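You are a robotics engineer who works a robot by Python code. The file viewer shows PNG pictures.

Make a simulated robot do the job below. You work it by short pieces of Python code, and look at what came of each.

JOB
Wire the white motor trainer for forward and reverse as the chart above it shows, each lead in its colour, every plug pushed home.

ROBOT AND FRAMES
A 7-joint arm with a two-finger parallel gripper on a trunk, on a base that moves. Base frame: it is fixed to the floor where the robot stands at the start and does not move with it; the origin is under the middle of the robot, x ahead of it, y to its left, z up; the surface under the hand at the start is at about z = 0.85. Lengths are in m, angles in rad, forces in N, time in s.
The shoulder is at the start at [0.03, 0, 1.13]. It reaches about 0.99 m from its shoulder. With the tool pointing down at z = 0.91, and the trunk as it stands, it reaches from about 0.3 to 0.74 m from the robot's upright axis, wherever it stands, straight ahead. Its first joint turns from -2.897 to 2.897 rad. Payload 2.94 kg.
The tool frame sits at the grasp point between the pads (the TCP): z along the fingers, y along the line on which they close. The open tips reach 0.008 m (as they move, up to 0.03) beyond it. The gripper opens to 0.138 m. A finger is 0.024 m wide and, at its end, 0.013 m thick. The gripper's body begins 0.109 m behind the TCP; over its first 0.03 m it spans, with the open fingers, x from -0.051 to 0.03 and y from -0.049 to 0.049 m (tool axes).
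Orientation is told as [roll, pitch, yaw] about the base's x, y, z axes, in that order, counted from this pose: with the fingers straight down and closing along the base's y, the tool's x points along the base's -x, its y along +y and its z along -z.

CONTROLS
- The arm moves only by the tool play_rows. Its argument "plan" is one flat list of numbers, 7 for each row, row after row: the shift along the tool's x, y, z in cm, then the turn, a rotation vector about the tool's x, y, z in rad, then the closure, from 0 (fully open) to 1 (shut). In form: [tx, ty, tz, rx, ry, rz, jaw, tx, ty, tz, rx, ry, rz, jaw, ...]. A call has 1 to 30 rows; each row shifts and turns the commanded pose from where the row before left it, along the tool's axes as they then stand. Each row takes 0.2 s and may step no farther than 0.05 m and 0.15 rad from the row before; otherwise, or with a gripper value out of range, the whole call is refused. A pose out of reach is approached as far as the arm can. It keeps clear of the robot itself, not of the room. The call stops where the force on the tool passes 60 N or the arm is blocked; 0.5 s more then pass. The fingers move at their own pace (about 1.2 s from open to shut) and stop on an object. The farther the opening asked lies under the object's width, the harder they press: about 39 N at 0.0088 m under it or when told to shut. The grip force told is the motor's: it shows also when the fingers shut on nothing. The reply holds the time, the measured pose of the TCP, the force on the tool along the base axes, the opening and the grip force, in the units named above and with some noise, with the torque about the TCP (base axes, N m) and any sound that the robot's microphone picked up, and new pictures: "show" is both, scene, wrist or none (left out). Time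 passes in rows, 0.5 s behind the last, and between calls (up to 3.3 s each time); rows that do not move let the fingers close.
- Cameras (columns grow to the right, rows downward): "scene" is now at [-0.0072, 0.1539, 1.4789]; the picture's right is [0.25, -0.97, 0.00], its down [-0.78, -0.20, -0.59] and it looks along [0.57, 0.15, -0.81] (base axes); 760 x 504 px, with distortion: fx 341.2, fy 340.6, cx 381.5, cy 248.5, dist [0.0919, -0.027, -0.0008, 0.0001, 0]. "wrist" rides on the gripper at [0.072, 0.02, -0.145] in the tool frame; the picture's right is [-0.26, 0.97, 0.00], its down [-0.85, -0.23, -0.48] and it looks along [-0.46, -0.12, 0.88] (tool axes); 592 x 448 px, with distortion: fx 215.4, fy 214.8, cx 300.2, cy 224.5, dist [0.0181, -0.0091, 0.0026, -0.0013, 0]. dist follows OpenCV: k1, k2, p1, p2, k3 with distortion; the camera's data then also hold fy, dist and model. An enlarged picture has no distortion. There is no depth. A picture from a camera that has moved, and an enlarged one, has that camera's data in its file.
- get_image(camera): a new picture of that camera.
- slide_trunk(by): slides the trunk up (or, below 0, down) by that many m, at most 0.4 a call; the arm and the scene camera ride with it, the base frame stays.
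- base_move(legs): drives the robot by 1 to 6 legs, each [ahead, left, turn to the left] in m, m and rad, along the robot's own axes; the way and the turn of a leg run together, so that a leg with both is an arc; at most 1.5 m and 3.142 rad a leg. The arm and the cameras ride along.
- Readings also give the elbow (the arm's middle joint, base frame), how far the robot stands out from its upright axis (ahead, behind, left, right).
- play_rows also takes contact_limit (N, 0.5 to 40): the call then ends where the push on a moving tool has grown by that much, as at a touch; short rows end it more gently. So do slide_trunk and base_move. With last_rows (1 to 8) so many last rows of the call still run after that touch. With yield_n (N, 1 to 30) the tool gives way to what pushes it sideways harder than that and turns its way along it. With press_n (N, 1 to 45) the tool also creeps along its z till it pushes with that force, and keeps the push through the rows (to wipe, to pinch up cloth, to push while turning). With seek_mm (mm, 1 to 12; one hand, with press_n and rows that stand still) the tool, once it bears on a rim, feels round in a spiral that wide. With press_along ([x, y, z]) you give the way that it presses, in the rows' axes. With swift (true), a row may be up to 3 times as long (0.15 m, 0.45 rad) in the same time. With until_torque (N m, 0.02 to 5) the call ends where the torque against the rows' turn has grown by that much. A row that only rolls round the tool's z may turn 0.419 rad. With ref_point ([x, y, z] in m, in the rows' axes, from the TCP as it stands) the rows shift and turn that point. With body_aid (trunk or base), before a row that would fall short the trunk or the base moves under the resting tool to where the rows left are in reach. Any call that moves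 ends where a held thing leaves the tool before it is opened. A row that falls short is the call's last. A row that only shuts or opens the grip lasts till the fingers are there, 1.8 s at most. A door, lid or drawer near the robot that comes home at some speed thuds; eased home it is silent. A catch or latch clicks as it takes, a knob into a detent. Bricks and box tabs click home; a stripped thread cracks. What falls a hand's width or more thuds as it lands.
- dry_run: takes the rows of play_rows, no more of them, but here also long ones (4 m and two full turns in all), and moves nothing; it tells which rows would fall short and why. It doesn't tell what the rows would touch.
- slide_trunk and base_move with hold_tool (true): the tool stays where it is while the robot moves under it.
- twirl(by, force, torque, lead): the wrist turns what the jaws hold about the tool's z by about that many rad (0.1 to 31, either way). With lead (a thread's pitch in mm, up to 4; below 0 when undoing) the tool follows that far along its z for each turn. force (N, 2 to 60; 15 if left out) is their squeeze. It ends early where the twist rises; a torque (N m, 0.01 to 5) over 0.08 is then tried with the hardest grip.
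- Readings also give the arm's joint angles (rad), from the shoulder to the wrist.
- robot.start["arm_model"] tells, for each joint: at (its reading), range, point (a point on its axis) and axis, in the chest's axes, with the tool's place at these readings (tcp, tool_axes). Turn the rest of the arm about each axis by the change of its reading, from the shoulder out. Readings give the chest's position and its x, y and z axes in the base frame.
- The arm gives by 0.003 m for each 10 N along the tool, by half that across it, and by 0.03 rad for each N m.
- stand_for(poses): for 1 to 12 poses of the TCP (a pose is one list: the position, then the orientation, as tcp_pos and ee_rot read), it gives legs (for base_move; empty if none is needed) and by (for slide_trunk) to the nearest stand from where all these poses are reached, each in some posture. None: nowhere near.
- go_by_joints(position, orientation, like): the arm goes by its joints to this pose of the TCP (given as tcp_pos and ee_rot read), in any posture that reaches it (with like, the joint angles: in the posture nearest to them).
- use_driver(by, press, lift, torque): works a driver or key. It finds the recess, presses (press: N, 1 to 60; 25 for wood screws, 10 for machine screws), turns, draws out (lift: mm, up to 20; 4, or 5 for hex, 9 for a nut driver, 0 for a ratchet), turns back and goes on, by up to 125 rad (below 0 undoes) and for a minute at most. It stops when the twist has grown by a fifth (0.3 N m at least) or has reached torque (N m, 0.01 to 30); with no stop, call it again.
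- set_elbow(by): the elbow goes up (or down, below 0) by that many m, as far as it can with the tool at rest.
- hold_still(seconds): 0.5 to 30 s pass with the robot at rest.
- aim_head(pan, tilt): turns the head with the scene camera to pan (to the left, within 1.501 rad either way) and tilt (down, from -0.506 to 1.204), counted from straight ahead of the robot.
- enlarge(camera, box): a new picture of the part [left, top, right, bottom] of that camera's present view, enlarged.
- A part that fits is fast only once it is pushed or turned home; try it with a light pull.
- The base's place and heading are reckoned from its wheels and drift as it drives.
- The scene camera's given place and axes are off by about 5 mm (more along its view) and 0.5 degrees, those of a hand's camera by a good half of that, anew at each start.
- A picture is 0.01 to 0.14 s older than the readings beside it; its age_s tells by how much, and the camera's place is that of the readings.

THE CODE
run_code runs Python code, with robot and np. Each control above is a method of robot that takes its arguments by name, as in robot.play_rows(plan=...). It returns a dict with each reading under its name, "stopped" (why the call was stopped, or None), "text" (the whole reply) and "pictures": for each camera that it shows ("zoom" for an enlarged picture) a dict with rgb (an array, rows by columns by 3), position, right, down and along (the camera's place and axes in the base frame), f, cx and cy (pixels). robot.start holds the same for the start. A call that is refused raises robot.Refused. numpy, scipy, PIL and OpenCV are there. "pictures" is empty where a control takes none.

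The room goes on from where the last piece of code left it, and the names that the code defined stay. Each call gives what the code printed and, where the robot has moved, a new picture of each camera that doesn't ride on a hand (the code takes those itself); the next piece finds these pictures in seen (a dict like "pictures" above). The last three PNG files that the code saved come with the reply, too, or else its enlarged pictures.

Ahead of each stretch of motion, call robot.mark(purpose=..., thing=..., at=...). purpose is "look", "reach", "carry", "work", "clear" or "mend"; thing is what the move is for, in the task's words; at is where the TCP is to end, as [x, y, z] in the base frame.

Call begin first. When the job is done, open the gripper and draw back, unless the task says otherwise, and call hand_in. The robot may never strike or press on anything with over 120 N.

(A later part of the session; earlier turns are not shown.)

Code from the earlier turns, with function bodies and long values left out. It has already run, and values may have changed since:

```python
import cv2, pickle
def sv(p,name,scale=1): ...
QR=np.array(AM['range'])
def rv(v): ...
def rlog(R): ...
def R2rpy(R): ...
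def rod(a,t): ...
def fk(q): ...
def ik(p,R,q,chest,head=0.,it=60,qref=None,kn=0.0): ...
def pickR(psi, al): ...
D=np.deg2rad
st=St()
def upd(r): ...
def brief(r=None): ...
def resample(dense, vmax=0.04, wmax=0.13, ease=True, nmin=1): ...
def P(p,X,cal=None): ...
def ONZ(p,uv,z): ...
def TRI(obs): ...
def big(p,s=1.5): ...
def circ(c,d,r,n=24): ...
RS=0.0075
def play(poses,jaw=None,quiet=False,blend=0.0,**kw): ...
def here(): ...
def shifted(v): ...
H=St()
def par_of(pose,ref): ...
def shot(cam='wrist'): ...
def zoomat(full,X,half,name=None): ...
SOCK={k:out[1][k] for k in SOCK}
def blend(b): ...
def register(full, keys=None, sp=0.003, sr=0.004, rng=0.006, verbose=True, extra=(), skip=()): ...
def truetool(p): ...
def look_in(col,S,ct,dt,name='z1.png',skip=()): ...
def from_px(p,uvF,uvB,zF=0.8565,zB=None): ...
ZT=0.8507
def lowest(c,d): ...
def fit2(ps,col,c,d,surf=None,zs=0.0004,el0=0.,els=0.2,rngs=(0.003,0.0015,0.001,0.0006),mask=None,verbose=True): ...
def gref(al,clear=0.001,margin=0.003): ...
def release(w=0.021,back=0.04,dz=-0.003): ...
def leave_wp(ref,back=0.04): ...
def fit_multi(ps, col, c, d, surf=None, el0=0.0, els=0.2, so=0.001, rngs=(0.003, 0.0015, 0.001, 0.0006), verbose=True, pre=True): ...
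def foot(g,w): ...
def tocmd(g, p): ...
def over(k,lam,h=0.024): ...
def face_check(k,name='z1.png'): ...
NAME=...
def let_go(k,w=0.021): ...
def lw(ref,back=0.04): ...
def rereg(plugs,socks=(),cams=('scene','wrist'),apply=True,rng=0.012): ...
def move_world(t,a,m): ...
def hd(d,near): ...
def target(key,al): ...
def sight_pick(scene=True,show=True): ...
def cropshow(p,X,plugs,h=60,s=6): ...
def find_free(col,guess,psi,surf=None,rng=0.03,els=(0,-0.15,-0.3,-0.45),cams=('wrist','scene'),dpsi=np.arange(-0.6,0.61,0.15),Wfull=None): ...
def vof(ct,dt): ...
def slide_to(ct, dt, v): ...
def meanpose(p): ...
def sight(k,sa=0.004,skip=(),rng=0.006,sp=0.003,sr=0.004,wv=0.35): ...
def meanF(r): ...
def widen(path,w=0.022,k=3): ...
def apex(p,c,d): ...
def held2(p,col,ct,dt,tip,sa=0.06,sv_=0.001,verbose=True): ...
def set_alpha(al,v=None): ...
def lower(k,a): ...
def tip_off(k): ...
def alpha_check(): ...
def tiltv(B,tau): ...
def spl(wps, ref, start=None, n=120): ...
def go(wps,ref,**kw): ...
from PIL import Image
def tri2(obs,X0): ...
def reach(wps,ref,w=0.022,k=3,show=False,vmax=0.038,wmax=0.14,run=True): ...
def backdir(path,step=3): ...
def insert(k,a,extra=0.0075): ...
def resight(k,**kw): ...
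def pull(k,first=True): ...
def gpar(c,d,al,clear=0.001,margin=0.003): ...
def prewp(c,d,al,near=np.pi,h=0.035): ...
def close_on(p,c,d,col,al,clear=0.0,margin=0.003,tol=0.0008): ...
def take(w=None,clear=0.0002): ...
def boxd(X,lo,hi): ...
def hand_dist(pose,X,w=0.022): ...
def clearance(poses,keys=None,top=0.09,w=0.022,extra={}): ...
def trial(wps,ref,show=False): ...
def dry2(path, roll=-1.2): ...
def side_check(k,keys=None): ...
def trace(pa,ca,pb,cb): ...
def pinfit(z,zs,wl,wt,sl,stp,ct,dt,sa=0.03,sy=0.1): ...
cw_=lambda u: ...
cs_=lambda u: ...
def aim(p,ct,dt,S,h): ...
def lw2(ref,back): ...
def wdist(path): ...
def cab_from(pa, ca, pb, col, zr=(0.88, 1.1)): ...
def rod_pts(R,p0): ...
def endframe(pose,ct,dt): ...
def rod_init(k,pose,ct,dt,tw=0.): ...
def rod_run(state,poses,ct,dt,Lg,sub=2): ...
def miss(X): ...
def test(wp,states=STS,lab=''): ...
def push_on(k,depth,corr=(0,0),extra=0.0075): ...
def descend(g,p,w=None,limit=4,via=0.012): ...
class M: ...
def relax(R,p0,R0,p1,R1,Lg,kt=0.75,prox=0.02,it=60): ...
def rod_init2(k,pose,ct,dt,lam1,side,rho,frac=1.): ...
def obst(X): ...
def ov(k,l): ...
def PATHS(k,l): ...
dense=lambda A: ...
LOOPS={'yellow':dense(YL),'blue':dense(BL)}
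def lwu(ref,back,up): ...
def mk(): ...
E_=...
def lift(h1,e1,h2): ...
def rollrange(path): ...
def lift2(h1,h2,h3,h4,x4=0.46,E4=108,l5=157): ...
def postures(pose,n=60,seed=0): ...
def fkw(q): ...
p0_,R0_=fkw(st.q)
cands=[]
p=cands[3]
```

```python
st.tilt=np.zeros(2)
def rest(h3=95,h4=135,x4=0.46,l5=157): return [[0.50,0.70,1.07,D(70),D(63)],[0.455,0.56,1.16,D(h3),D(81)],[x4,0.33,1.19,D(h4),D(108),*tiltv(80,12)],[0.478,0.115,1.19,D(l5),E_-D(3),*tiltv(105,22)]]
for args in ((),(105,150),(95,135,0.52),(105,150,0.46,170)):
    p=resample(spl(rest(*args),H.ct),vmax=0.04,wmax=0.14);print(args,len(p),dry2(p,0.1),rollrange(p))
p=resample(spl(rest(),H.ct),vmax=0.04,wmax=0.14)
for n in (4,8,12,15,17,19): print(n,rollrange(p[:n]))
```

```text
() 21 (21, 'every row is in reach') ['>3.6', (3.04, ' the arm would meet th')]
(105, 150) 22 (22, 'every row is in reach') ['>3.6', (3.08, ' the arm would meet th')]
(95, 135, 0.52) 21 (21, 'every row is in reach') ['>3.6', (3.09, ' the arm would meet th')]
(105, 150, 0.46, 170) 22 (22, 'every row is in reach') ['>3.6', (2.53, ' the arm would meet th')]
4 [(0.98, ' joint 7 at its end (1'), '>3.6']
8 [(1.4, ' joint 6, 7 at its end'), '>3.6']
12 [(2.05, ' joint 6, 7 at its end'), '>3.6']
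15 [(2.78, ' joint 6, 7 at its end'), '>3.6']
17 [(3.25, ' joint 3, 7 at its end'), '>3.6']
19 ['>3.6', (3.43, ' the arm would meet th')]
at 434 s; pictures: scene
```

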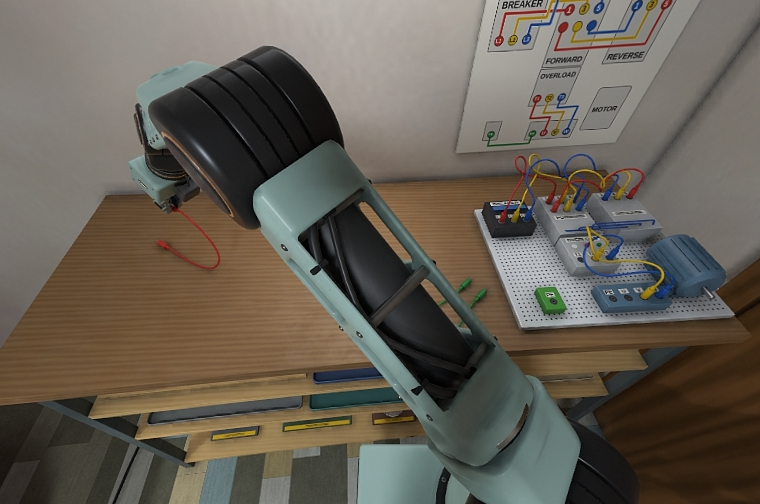

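```python
def wp_pose(w,ref):
    w=np.r_[w,0,0][:7];R=rv(np.r_[w[5:7],0])@pickR(w[3],w[4]);return (w[:3]-R@ref,R)
g=wp_pose([0.455,0.50,1.172,D(108),D(88)],H.ct)
q=np.array([0.1,0.8,0.9,1.2,-0.5,1.5,1.8]);q,e,ps=ik(g[0],g[1],q,st.chest,st.head,it=80);print(np.round(q,2),e,np.round(ps[3],2))
for t in np.linspace(0,1,9):
    qq=st.q+(q-st.q)*t;tp,tR=fkw(qq);ps=fk(qq)[2]+st.chest;print(np.round(tp+tR@H.ct,3),np.round(tR[:,2],2),'elbow',np.round(ps[3],2),'wrist',np.round(ps[5],2))
```

```text
[-0.09  0.6   0.93  1.06 -0.44  1.66  2.14] 1.0235857547827473e-08 [0.23 0.23 1.41]
[0.541 0.778 0.975] [ 0.35  0.5  -0.79] elbow [0.18 0.41 1.35] wrist [0.43 0.62 1.22]
[0.512 0.766 0.977] [ 0.23  0.48 -0.85] elbow [0.2  0.39 1.36] wrist [0.44 0.61 1.24]
[0.488 0.747 0.989] [ 0.12  0.45 -0.88] elbow [0.21 0.37 1.37] wrist [0.45 0.6  1.26]
[0.47  0.721 1.009] [ 0.04  0.41 -0.91] elbow [0.22 0.34 1.37] wrist [0.46 0.59 1.29]
[0.459 0.689 1.035] [-0.01  0.35 -0.94] elbow [0.23 0.32 1.38] wrist [0.46 0.58 1.33]
[0.453 0.649 1.064] [-0.04  0.28 -0.96] elbow [0.23 0.3  1.39] wrist [0.47 0.56 1.36]
[0.452 0.604 1.097] [-0.05  0.2  -0.98] elbow [0.23 0.28 1.4 ] wrist [0.47 0.54 1.4 ]
[0.454 0.554 1.133] [-0.04  0.12 -0.99] elbow [0.23 0.25 1.41] wrist [0.47 0.51 1.44]
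[0.455 0.5   1.172] [-0.01  0.03 -1.  ] elbow [0.23 0.23 1.41] wrist [0.46 0.49 1.48]
at 434 s; pictures: none, as the robot has not moved
```

```python
r=robot.go_by_joints(position=[float(x) for x in g[0]],orientation=[float(x) for x in R2rpy(g[1])],like=[float(x) for x in q]);upd(r);brief(r);st.cp,st.cR=g[0].copy(),g[1].copy();blend(0.5);st.tilt=np.zeros(2)
wps=[[0.463,0.30,1.19,D(138),D(110),*tiltv(80,13)],[0.478,0.115,1.19,D(157),E_-D(3),*tiltv(105,22)]]
p=resample(spl(wps,H.ct),vmax=0.036,wmax=0.13);rr=rollrange(p);print(rr)
if not r['stopped'] and rr[1]=='>3.6': r=go(wps,H.ct,vmax=0.036,wmax=0.13)
```

```text
t 436.5 stop: None | p [0.4568, 0.4948, 1.2115] rpy [0.002, 0.035, -1.255] F [0.6, 0.0, 0.9] M [0.03, -0.01, -0.03] w 0.012 gf 38.8 q [-0.086, 0.602, 0.958, 1.068, -0.457, 1.663, 2.147]
[(1.76, ' joint 3, 7 at its end'), '>3.6']
rows 13
dry: every row is in reach
t 440.9 stop: None | p [0.4573, 0.1361, 1.2183] rpy [-0.448, -0.816, -0.102] F [-0.2, -0.4, -0.9] M [0.0, -0.01, -0.01] w 0.012 gf 39.4 q [1.431, 0.578, 2.135, 2.176, -1.412, 1.442, 1.388]
   > joints allow a turn about the tool's z of: [1.571, -4.363]
   err [0.9 1.5 1.5] [ 0.0005  0.005  -0.0018]
at 441 s; pictures: scene
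```

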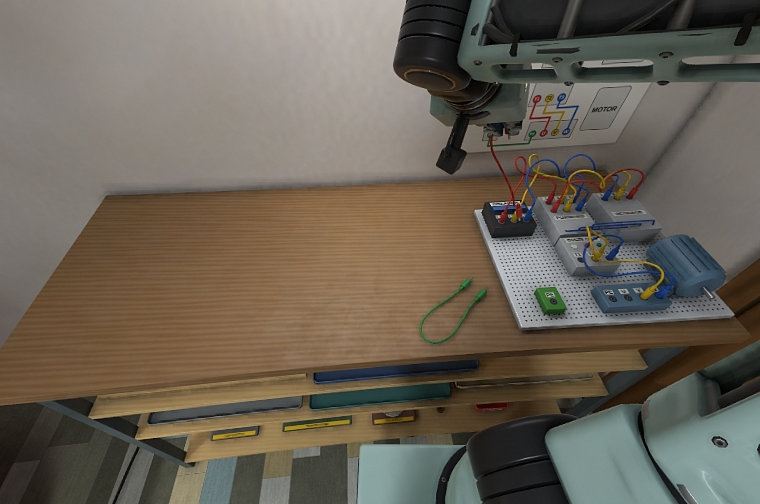

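```python
S=shot('scene');zs=zoomat(S,np.array([500.,215.]),110,'s.png');W=shot();sv(W,'w.png',1.5)
```

```text
at 445 s; pictures: s.png, w.png
```

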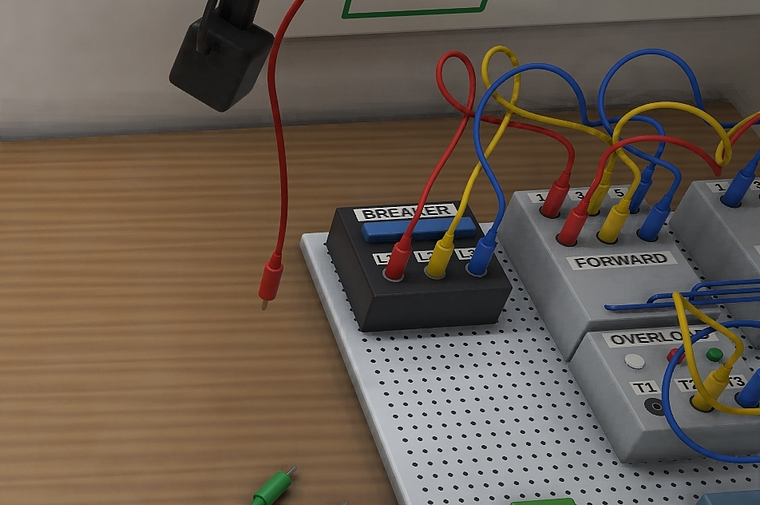

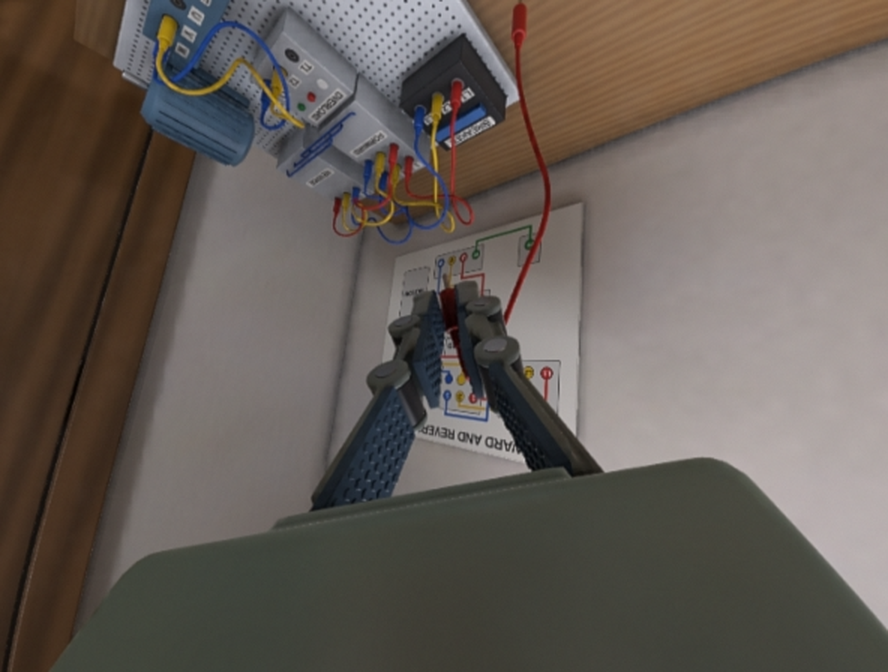

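```python
X,e=TRI([(zs,np.array([276.,254.])),(W,np.array([518.,48.])/1.5)]);print(X,e);Xt=ONZ(zs,np.array([264.,311.]),X[2]-0.051);print(Xt)
S2=shot('scene');z2=zoomat(S2,np.array([500.,215.]),110,'s.png')
def mk(l,dE,dx,dy): return [[0.478+dx,0.115+dy,1.19-(Xt[2]-ZT)-0.002,D(l),E_-D(dE),*tiltv(105,22)],[0.462,0.05,1.03,D(l),E_-D(dE+4),*tiltv(98,17)],[0.455,-0.025,0.95,D(l),E_-D(dE),*tiltv(92,7)],[0.453,-0.075,0.929,D(l),E_],over('T1',l)]
wps=mk(157,4,0.51-Xt[0],0.172-Xt[1]);print(np.round(wps[0],3))
p=resample(spl(wps,H.ct),vmax=0.024,wmax=0.14);print(wdist(p),dry2(p,1.0));clearance(p,top=0.04,w=0.012,extra=LOOPS)
```

```text
[0.5275 0.1287 0.9652] [0.0012 0.0012]
[0.5257 0.1287 0.9142]
[ 0.462  0.158  1.124  2.74   2.182 -0.371 -0.099]
[0.38 0.37 0.36 0.35 0.34 0.34 0.33 0.33 0.33 0.32 0.32 0.31 0.31 0.3  0.3  0.3  0.31 0.32 0.33 0.34] (20, 'every row is in reach')
clear {'T2': (7.8, 19, 'finger'), 'yellow': (-15.7, 19, 'finger'), 'blue': (-15.8, 18, 'finger')}
at 445 s; pictures: scene, s.png
```

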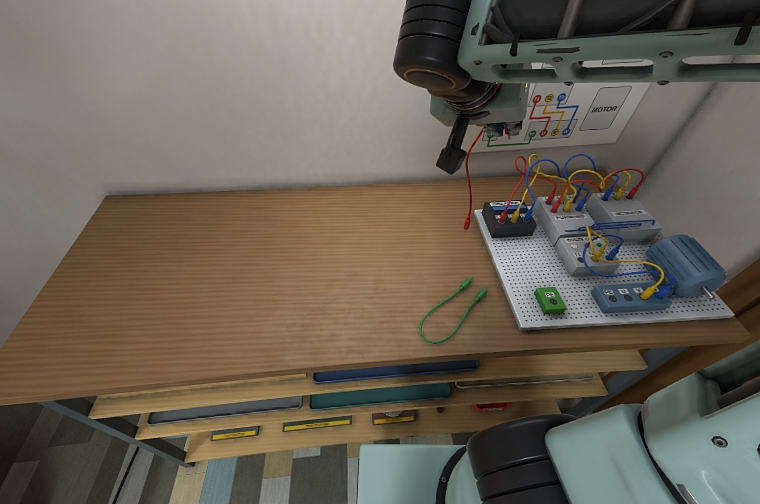

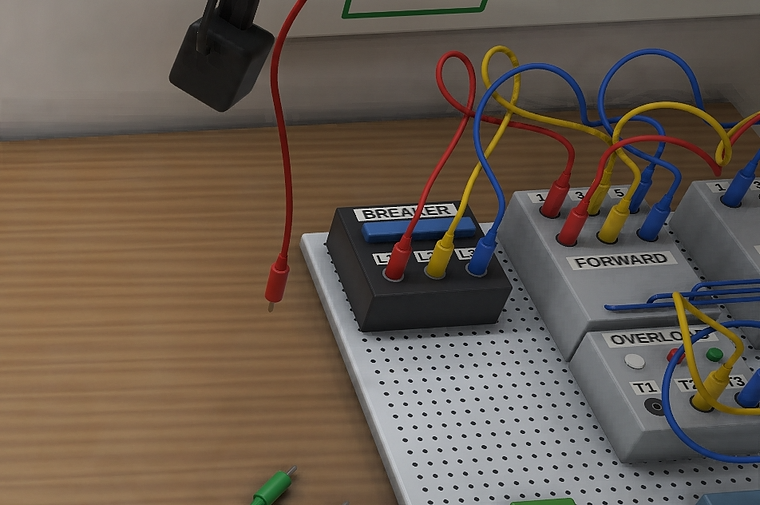

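```python
wps=mk(157,4,-0.012,0.028);p=resample(spl(wps,H.ct),vmax=0.021,wmax=0.14);print([np.round(q+R@H.ct,3).tolist() for q,R in p[-6:]])
r=go(wps,H.ct,vmax=0.021)
```

```text
[[0.455, -0.028, 0.948], [0.454, -0.045, 0.939], [0.453, -0.064, 0.932], [0.453, -0.084, 0.928], [0.454, -0.104, 0.925], [0.454, -0.114, 0.925]]
rows 21
dry: every row is in reach
t 450.0 stop: None | p [0.4338, -0.1043, 0.9574] rpy [-0.004, -0.68, -0.401] F [0.3, -0.1, -0.6] M [0.01, -0.01, 0.03] w 0.012 gf 39.2 q [1.817, 0.998, 1.419, 2.321, -1.953, 0.71, 1.251]
   > joints allow a turn about the tool's z of: [2.269, -5.411]
   err [-0.4  0.6 -0. ] [-0.0024  0.0023 -0.0021]
at 450 s; pictures: scene
```

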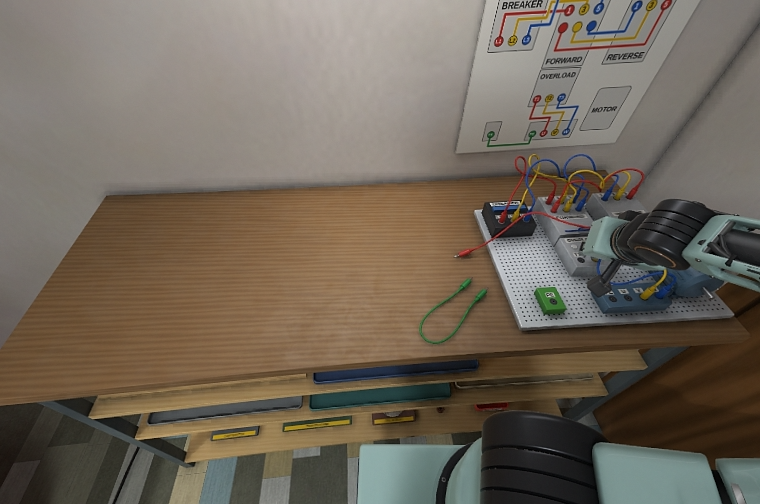

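```python
a=sight('T1',wv=0.15)
S=shot('scene');zs=zoomat(S,np.array([545.,255.]),105,'s.png')
```

```text
reg [-0.48 -1.3   0.32 -1.48 -0.35 -0.93] sd [0.5  0.6  0.22 2.93 2.25 1.59]
    {'T1': [-0.1, 0.0], 'MPE': [0.0, -0.2], 'U': [0.0, 0.2]}
held n 24 moved [ 0.29  0.22 -0.03] tool c [ 3.8896 -0.1054 39.4054] alpha 39.1 dy -0.005 | axis over C1 5.8 face past C2 3.0
v grasp 5.5 now 5.8; sideways slip 0.36
tip-socket [-0.85 -0.95  9.64] tilt [ 0.005 -0.004  0.   ]
at 455 s; pictures: z1.png, w.png, s.png
```

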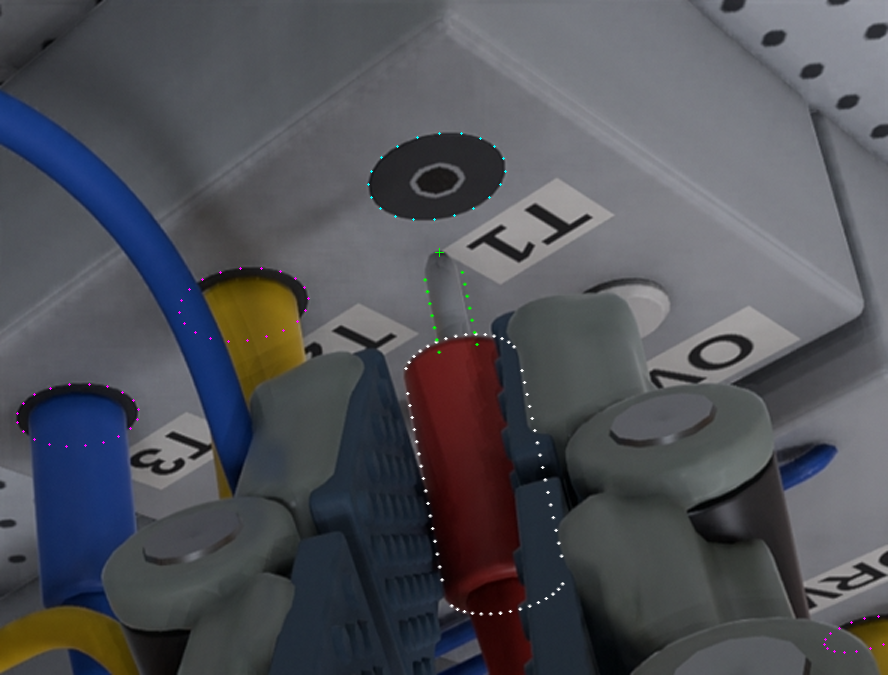

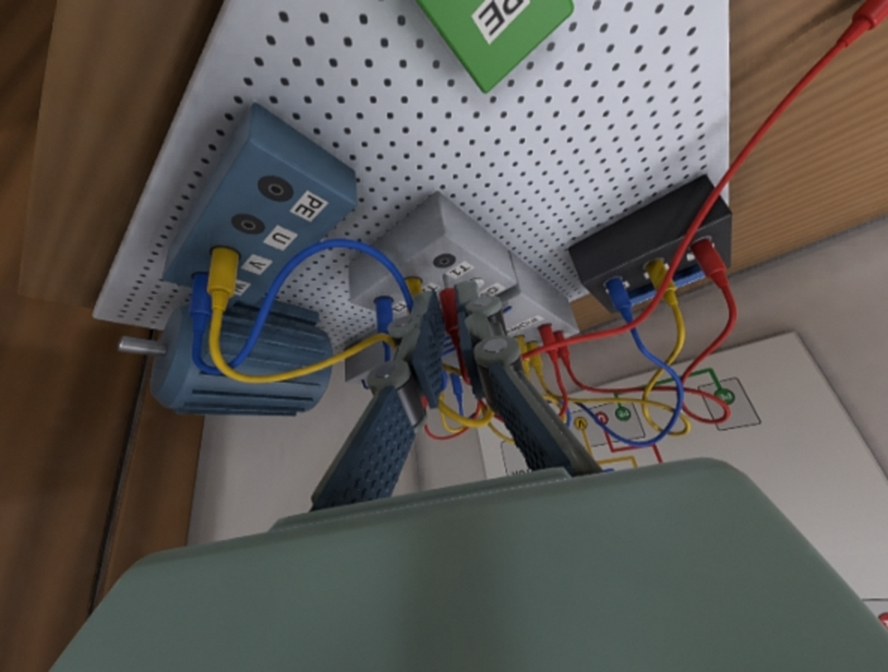

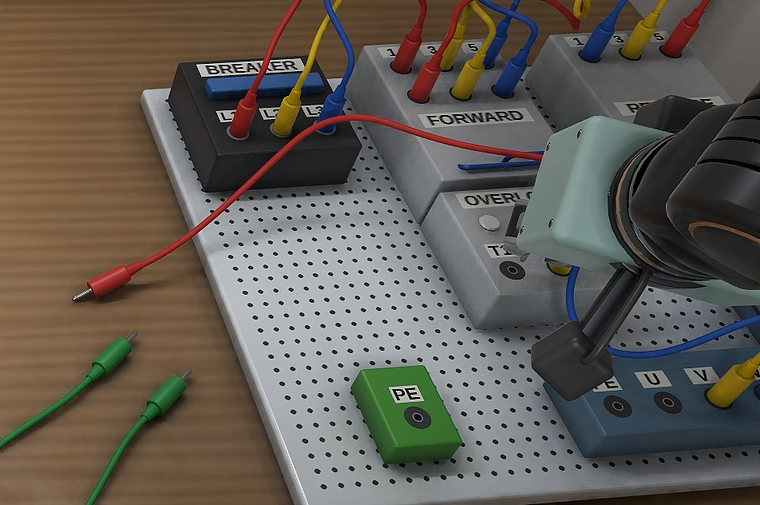

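```python
import inspect
S=shot('scene');Wp=shot('wrist')
Image.fromarray(S['rgb']).resize((1520,1008),Image.BICUBIC).save('z0.png')
Image.fromarray(Wp['rgb']).resize((1184,896),Image.BICUBIC).save('z1.png')
print(a, H.al, H.ct,H.dt,H.c2,H.d2)
```

```text
(array([ 0.4348, -0.1041,  0.9498]), array([[-0.7125,  0.3907,  0.5829],
       [ 0.3064,  0.9205, -0.2425],
       [-0.6313,  0.0058, -0.7755]])) 0.6811795008275675 [ 0.0036 -0.0003  0.0394] [ 0.6297 -0.0107  0.7768] [ 0.0038 -0.0001  0.0396] [ 0.63   -0.0052  0.7766]
at 459 s; pictures: z0.png, z1.png
```

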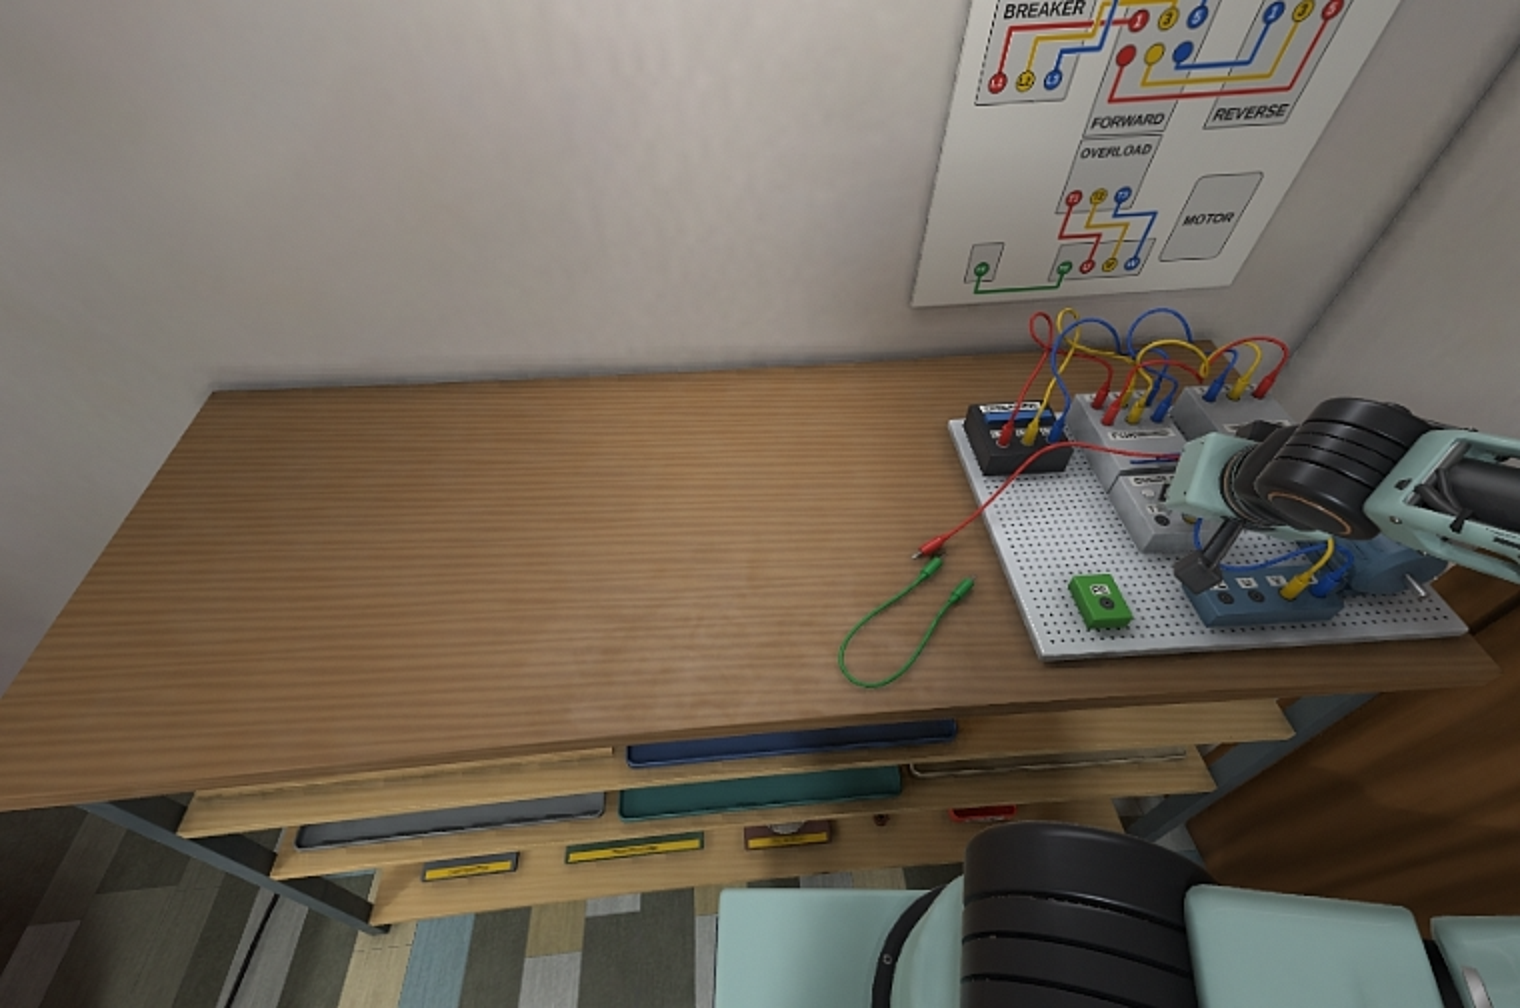

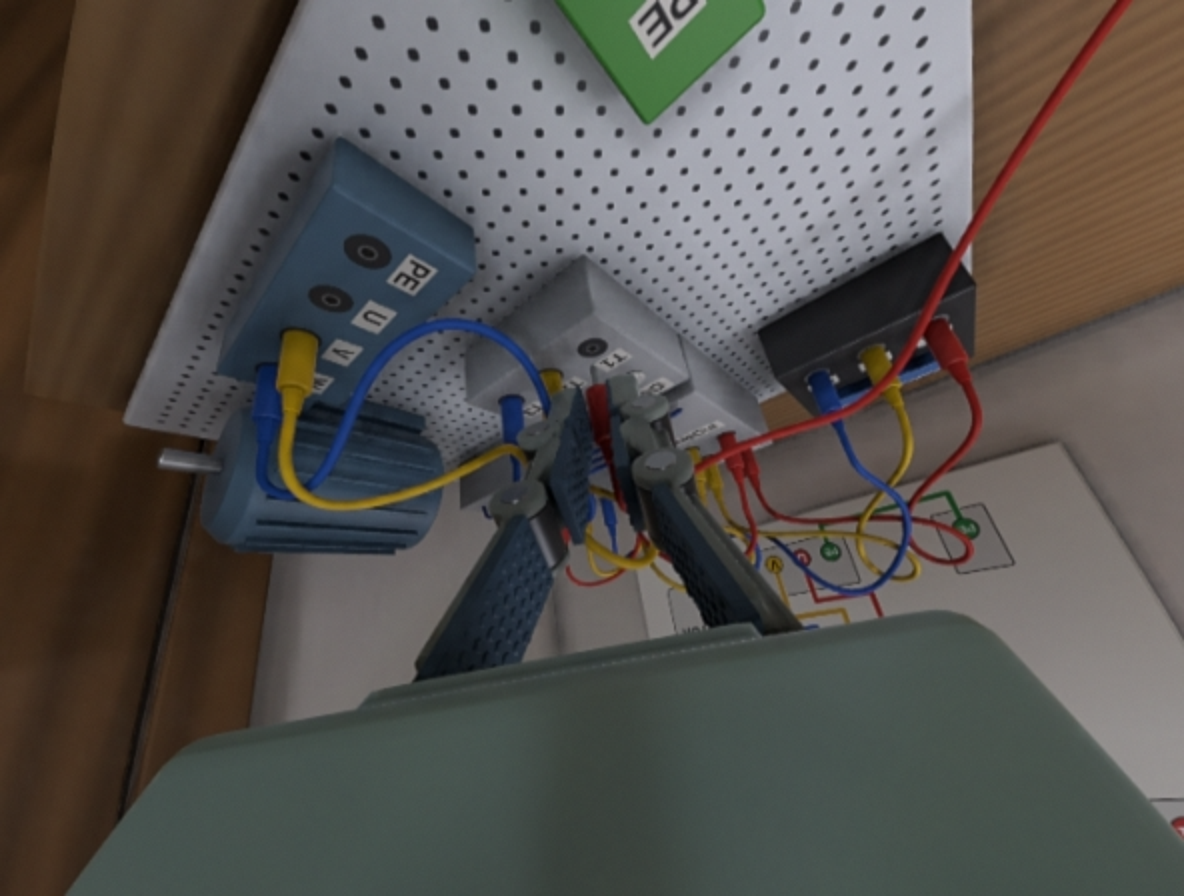

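```python
H.ct=H.c2.copy();H.dt=H.d2.copy()
lower('T1',a); a=resight('T1')
```

```text
t 459.8 stop: None | p [0.4344, -0.1033, 0.9506] rpy [0.011, -0.685, -0.412] F [-0.7, 0.1, 0.0] M [0.02, -0.05, 0.02] w 0.012 gf 38.5 q [1.812, 1.018, 1.408, 2.325, -1.984, 0.71, 1.271]
   > joints allow a turn about the tool's z of: [2.269, -5.411]
   err [-0.4  0.8 -0.2] [ 0.0018 -0.0027 -0.0036]
reg [-1.11 -0.35 -0.47 -0.87  0.23  0.06] sd [0.48 0.57 0.2  2.82 2.22 1.54]
    {'T1': [-0.0, 0.0], 'MPE': [-0.1, -0.1], 'U': [0.1, 0.1]}
tip-socket [0.83 0.71 3.99] tilt [-0.004  0.005  0.   ]
at 460 s; pictures: scene, z1.png
```

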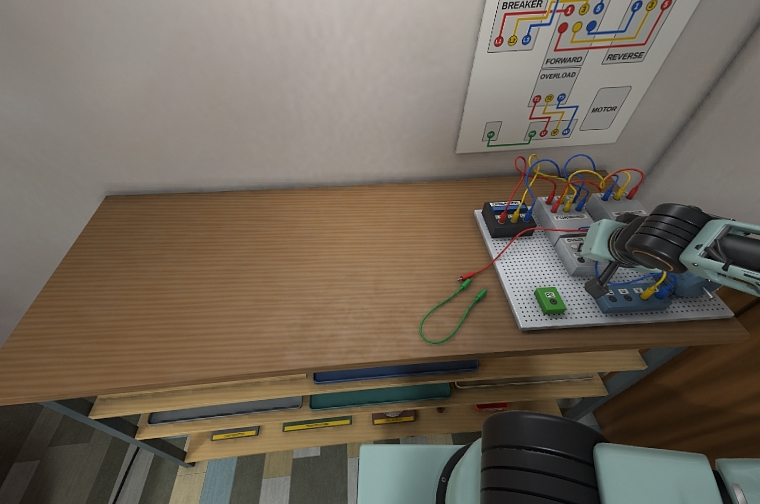

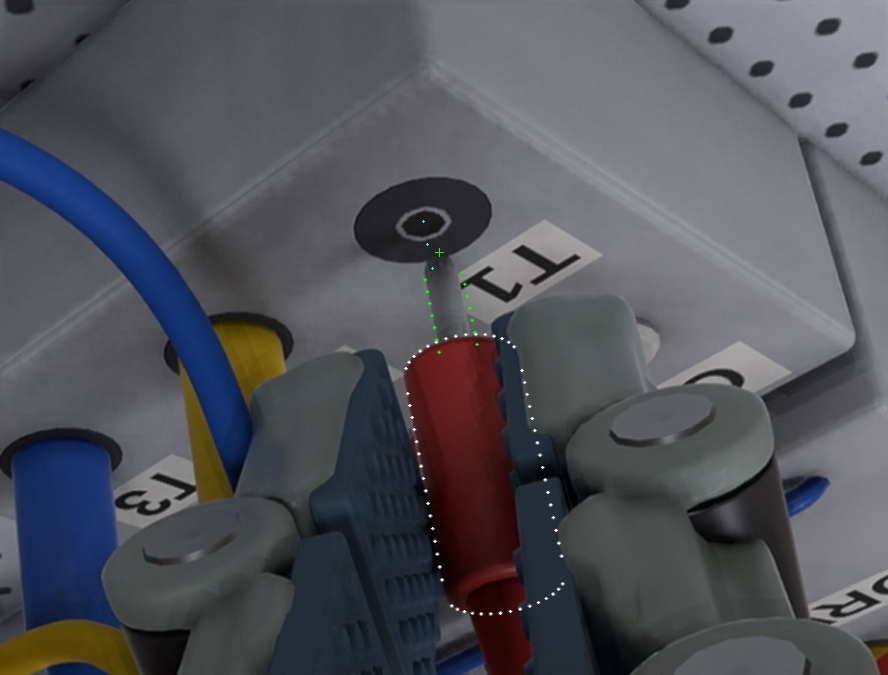

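```python
ok=insert('T1',a);print(ok,H.snap,getattr(H,'e',None))
if H.snap: print(pull('T1'))
```

```text
t 461.2 stop: None | p [0.4335, -0.1055, 0.9423] rpy [-0.003, -0.685, -0.402] F [-0.5, 1.7, 4.5] M [0.02, -0.11, 0.03] w 0.012 gf 38.7 q [1.798, 1.035, 1.386, 2.33, -2.028, 0.728, 1.295]
   > joints allow a turn about the tool's z of: [2.269, -5.411]
   err [-0.8 -0.8  1.5] [-0.0041 -0.0039 -0.0025]
t 462.9 stop: None | p [0.4333, -0.1037, 0.9327] rpy [-0.006, -0.692, -0.397] F [-4.4, 2.2, 15.7] M [-0.07, -0.21, -0.01] w 0.012 gf 38.9 q [1.791, 1.07, 1.372, 2.334, -2.08, 0.747, 1.311]
   > joints allow a turn about the tool's z of: [2.269, -5.411]
   > heard: snap
   err [-1.8  1.3  7.4] [-0.009  -0.0095  0.0006]
held n 24 moved [ 2.13  0.62 -5.71] tool c [ 5.9369  0.4914 33.9195] alpha 41.6 dy -0.002 | axis over C1 10.1 face past C2 -0.3
face-socket [-4.85  3.09  3.19]
False True [-4.8539  3.0926  3.1906]
t 463.8 stop: None | p [0.4347, -0.1041, 0.9326] rpy [-0.003, -0.672, -0.403] F [-0.8, -0.4, -9.2] M [0.1, 0.12, 0.01] w 0.012 gf 39.0 q [1.787, 1.049, 1.377, 2.325, -2.028, 0.738, 1.288]
   > mean force: [-0.4, 0.29, -7.13]
   > joints allow a turn about the tool's z of: [2.269, -5.411]
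   err [-0.4  0.9 -3.7] [ 0.0009  0.0081 -0.0034]
held n 24 moved [ 3.4   1.05 -9.23] tool c [ 7.2093  0.9261 30.3938] alpha 42.0 dy -0.004 | axis over C1 13.3 face past C2 -2.2
face-socket [-7.53  4.9   5.5 ]
(np.False_, array([-0.4 ,  0.29, -7.13]))
at 464 s; pictures: scene, z1.png
```

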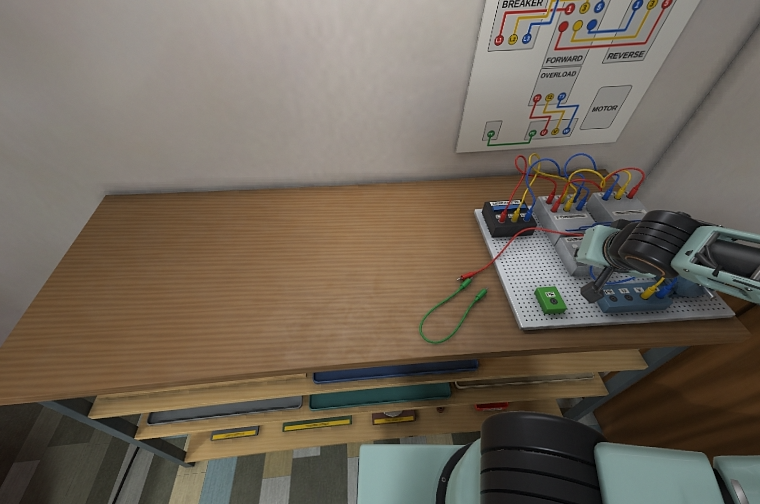

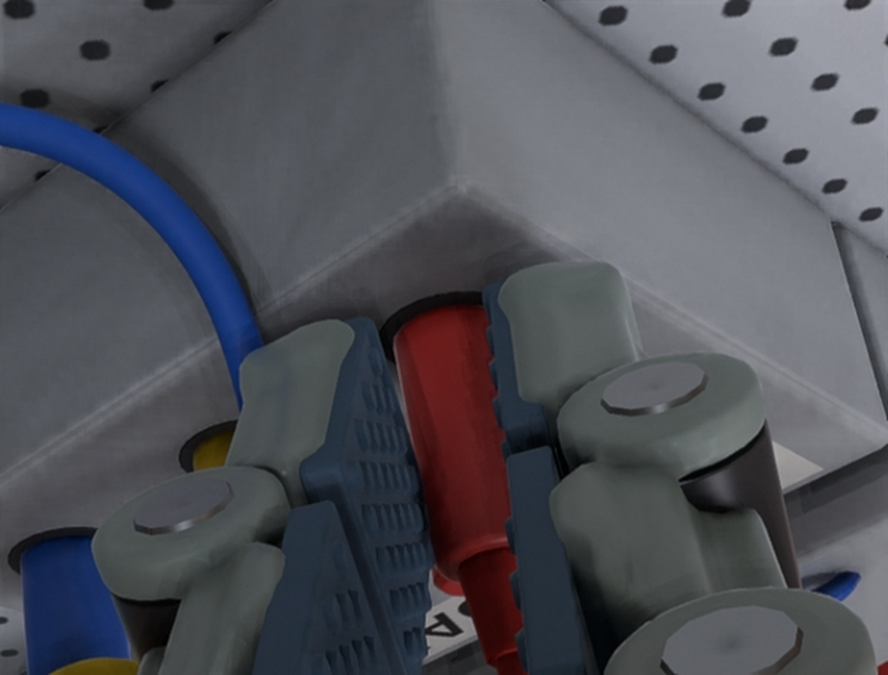

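```python
W=shot();z=zoomat(W,SOCK['T1']+[0,0,0.003],26)
tp,tR=truetool(z)
print('face by grasp fit',np.round((tp+tR@H.ct-SOCK['T1'])*1e3,2),H.ct,H.c2)
im=big(z,2).copy()
for hh,col in ((0,(0,255,0)),(0.001,(0,255,255))):
    for uv in P(z,circ(SOCK['T1']+[0,0,hh],np.array([0,0,1.]),0.006,40)): cv2.circle(im,tuple(np.round((uv+0.5)*2-0.5).astype(int).tolist()),1,col,-1)
for uv in P(z,circ(SOCK['T1'],np.array([0,0,1.]),RS,40)): cv2.circle(im,tuple(np.round((uv+0.5)*2-0.5).astype(int).tolist()),1,(255,0,255),-1)
sv(im,'z1.png');print(RS)
```

```text
face by grasp fit [-0.72  0.04  0.4 ] [ 0.0038 -0.0001  0.0396] [ 0.0038 -0.0001  0.0396]
0.0075
at 464 s; pictures: z1.png
```

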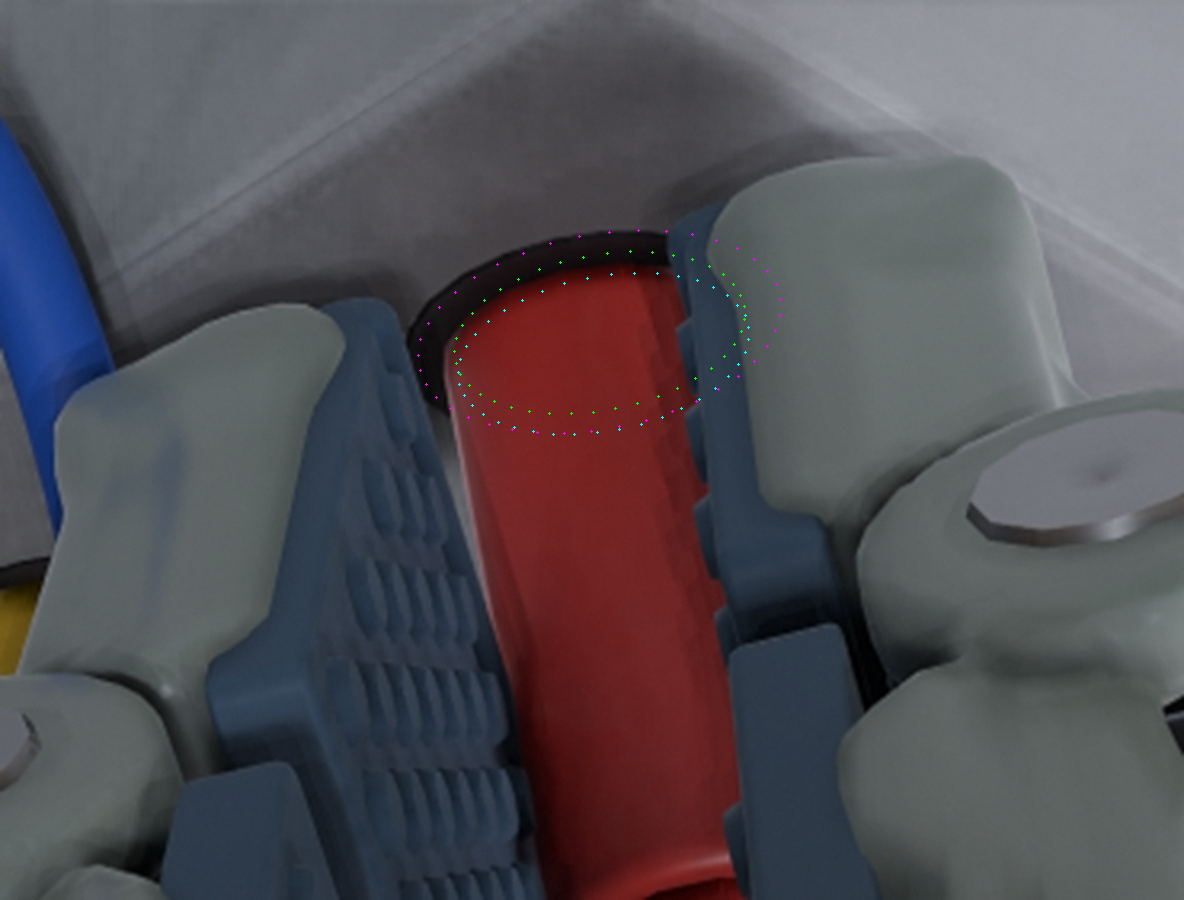

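```python
a_=shifted([0,0,-0.0037]);r=play([a_,a_])
def seat(k,name='z1.png',half=26):
    W=shot();z=zoomat(W,SOCK[k]+[0,0,0.003],half);register(W,extra=[z],skip=[k],verbose=False)
    tp,tR=truetool(z)
    print('face by grasp fit',np.round((tp+tR@H.ct-SOCK[k])*1e3,2))
    im=big(z,2).copy()
    for hh,col in ((0,(0,255,0)),(0.001,(0,255,255))):
        for uv in P(z,circ(SOCK[k]+[0,0,hh],np.array([0,0,1.]),0.006,40)): cv2.circle(im,tuple(np.round((uv+0.5)*2-0.5).astype(int).tolist()),1,col,-1)
    for uv in P(z,circ(SOCK[k],np.array([0,0,1.]),RS,40)): cv2.circle(im,tuple(np.round((uv+0.5)*2-0.5).astype(int).tolist()),1,(255,0,255),-1)
    sv(im,name);H.W=W;return z
z=seat('T1')
```

```text
t 464.3 stop: None | p [0.4351, -0.1042, 0.9326] rpy [-0.004, -0.673, -0.4] F [-6.8, 2.2, -1.0] M [0.02, 0.14, 0.01] w 0.012 gf 38.8 q [1.782, 1.052, 1.372, 2.321, -2.033, 0.74, 1.29]
   > joints allow a turn about the tool's z of: [2.269, -5.411]
   err [-0.   0.8  0. ] [-0.0002  0.0074 -0.0011]
face by grasp fit [0.14 0.49 0.6 ]
at 464 s; pictures: scene, z1.png
```

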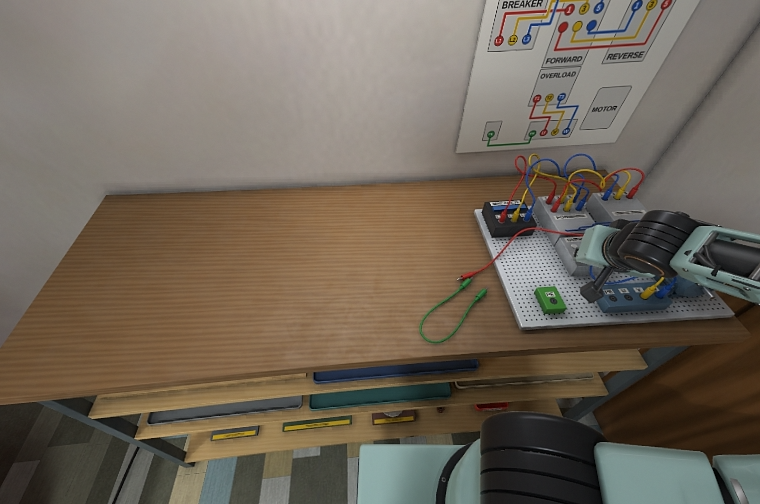

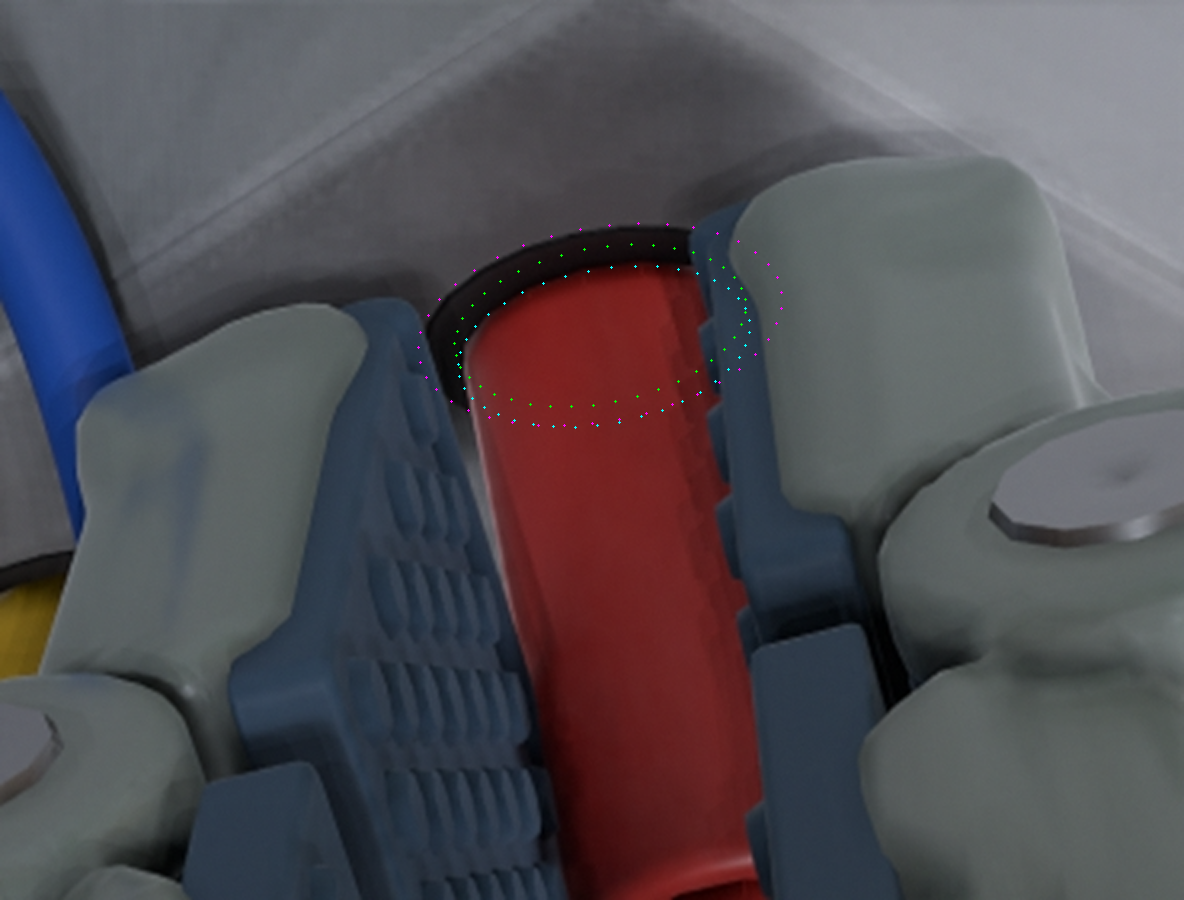

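```python
def seatview(k,W=None,half=16,s=1,cam='wrist'):
    W=W or shot(cam);z=zoomat(W,SOCK[k]+[0,0,0.002],half)
    im=big(z,s).copy()
    for hh,col in ((0,(0,255,0)),(0.001,(0,255,255))):
        for uv in P(z,circ(SOCK[k]+[0,0,hh],np.array([0,0,1.]),0.006,30)): cv2.circle(im,tuple(np.round((uv+0.5)*s-0.5).astype(int).tolist()),1,col,-1)
    for uv in P(z,circ(SOCK[k],np.array([0,0,1.]),RS,30)): cv2.circle(im,tuple(np.round((uv+0.5)*s-0.5).astype(int).tolist()),1,(255,0,255),-1)
    return im
W=shot()
ims=[seatview(k,W) for k in ('T1','T2','T3','V')]
print([i.shape for i in ims])
Image.fromarray(np.vstack([np.hstack(ims[:2]),np.hstack(ims[2:])])).save('z1.png')
```

```text
[(450, 592, 3), (450, 592, 3), (450, 592, 3), (450, 592, 3)]
at 464 s; pictures: z1.png
```

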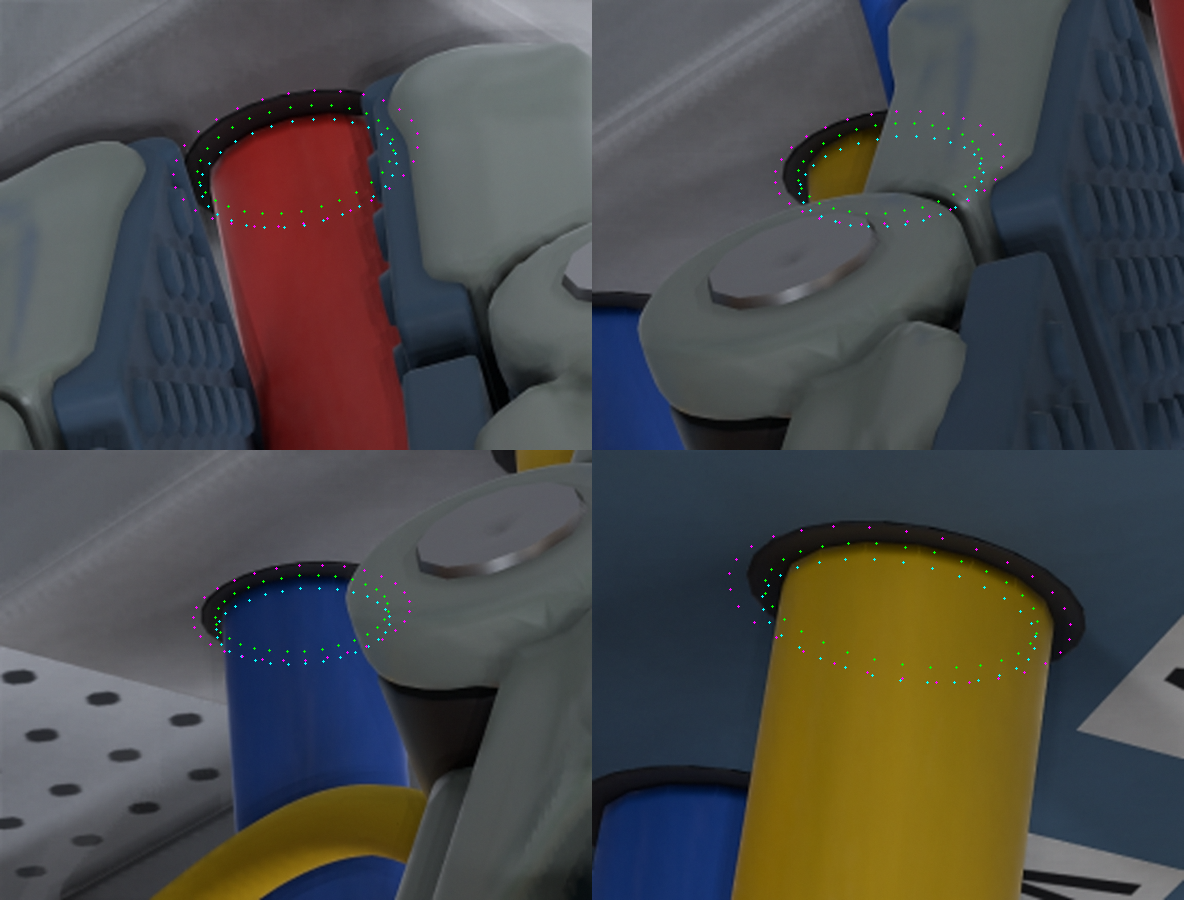

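```python
robot.mark(purpose='work',thing='press the plug home in '+NAME['T1'],at=list(st.cp-[0,0,0.001]))
b=here()
r=play([(b[0]+np.array([-0.0003,0,-0.004]),b[1]),(b[0]+np.array([-0.0003,0,-0.008]),b[1]),(b[0]+np.array([-0.0003,0,-0.008]),b[1]),(b[0]+np.array([-0.0008,0.0003,-0.0012]),b[1])])
print(r['text'][-200:])
W=shot()
ims=[seatview(k,W) for k in ('T1','T3')]
Image.fromarray(np.hstack(ims)).save('z1.png')
```

```text
t 465.4 stop: None | p [0.435, -0.1043, 0.9322] rpy [-0.002, -0.687, -0.399] F [0.1, 2.4, 3.2] M [0.02, -0.13, 0.09] w 0.012 gf 38.6 q [1.794, 1.059, 1.374, 2.33, -2.061, 0.735, 1.3]
   > joints allow a turn about the tool's z of: [2.269, -5.411]
   err [0.7 0.4 0.8] [-0.0042 -0.0061  0.0012]
852, -0.002]
stands out: [0.485, 0.283, 0.283, 0.389]
chest position: [-0.0173, 0.183, 1.1267]
chest axes: [[1.0, -0.0033, 0.0], [0.0033, 1.0, -0.0003], [0.0, 0.0003, 1.0]]
head pan, tilt: [0.0, 0.85]
at 465 s; pictures: scene, z1.png
```

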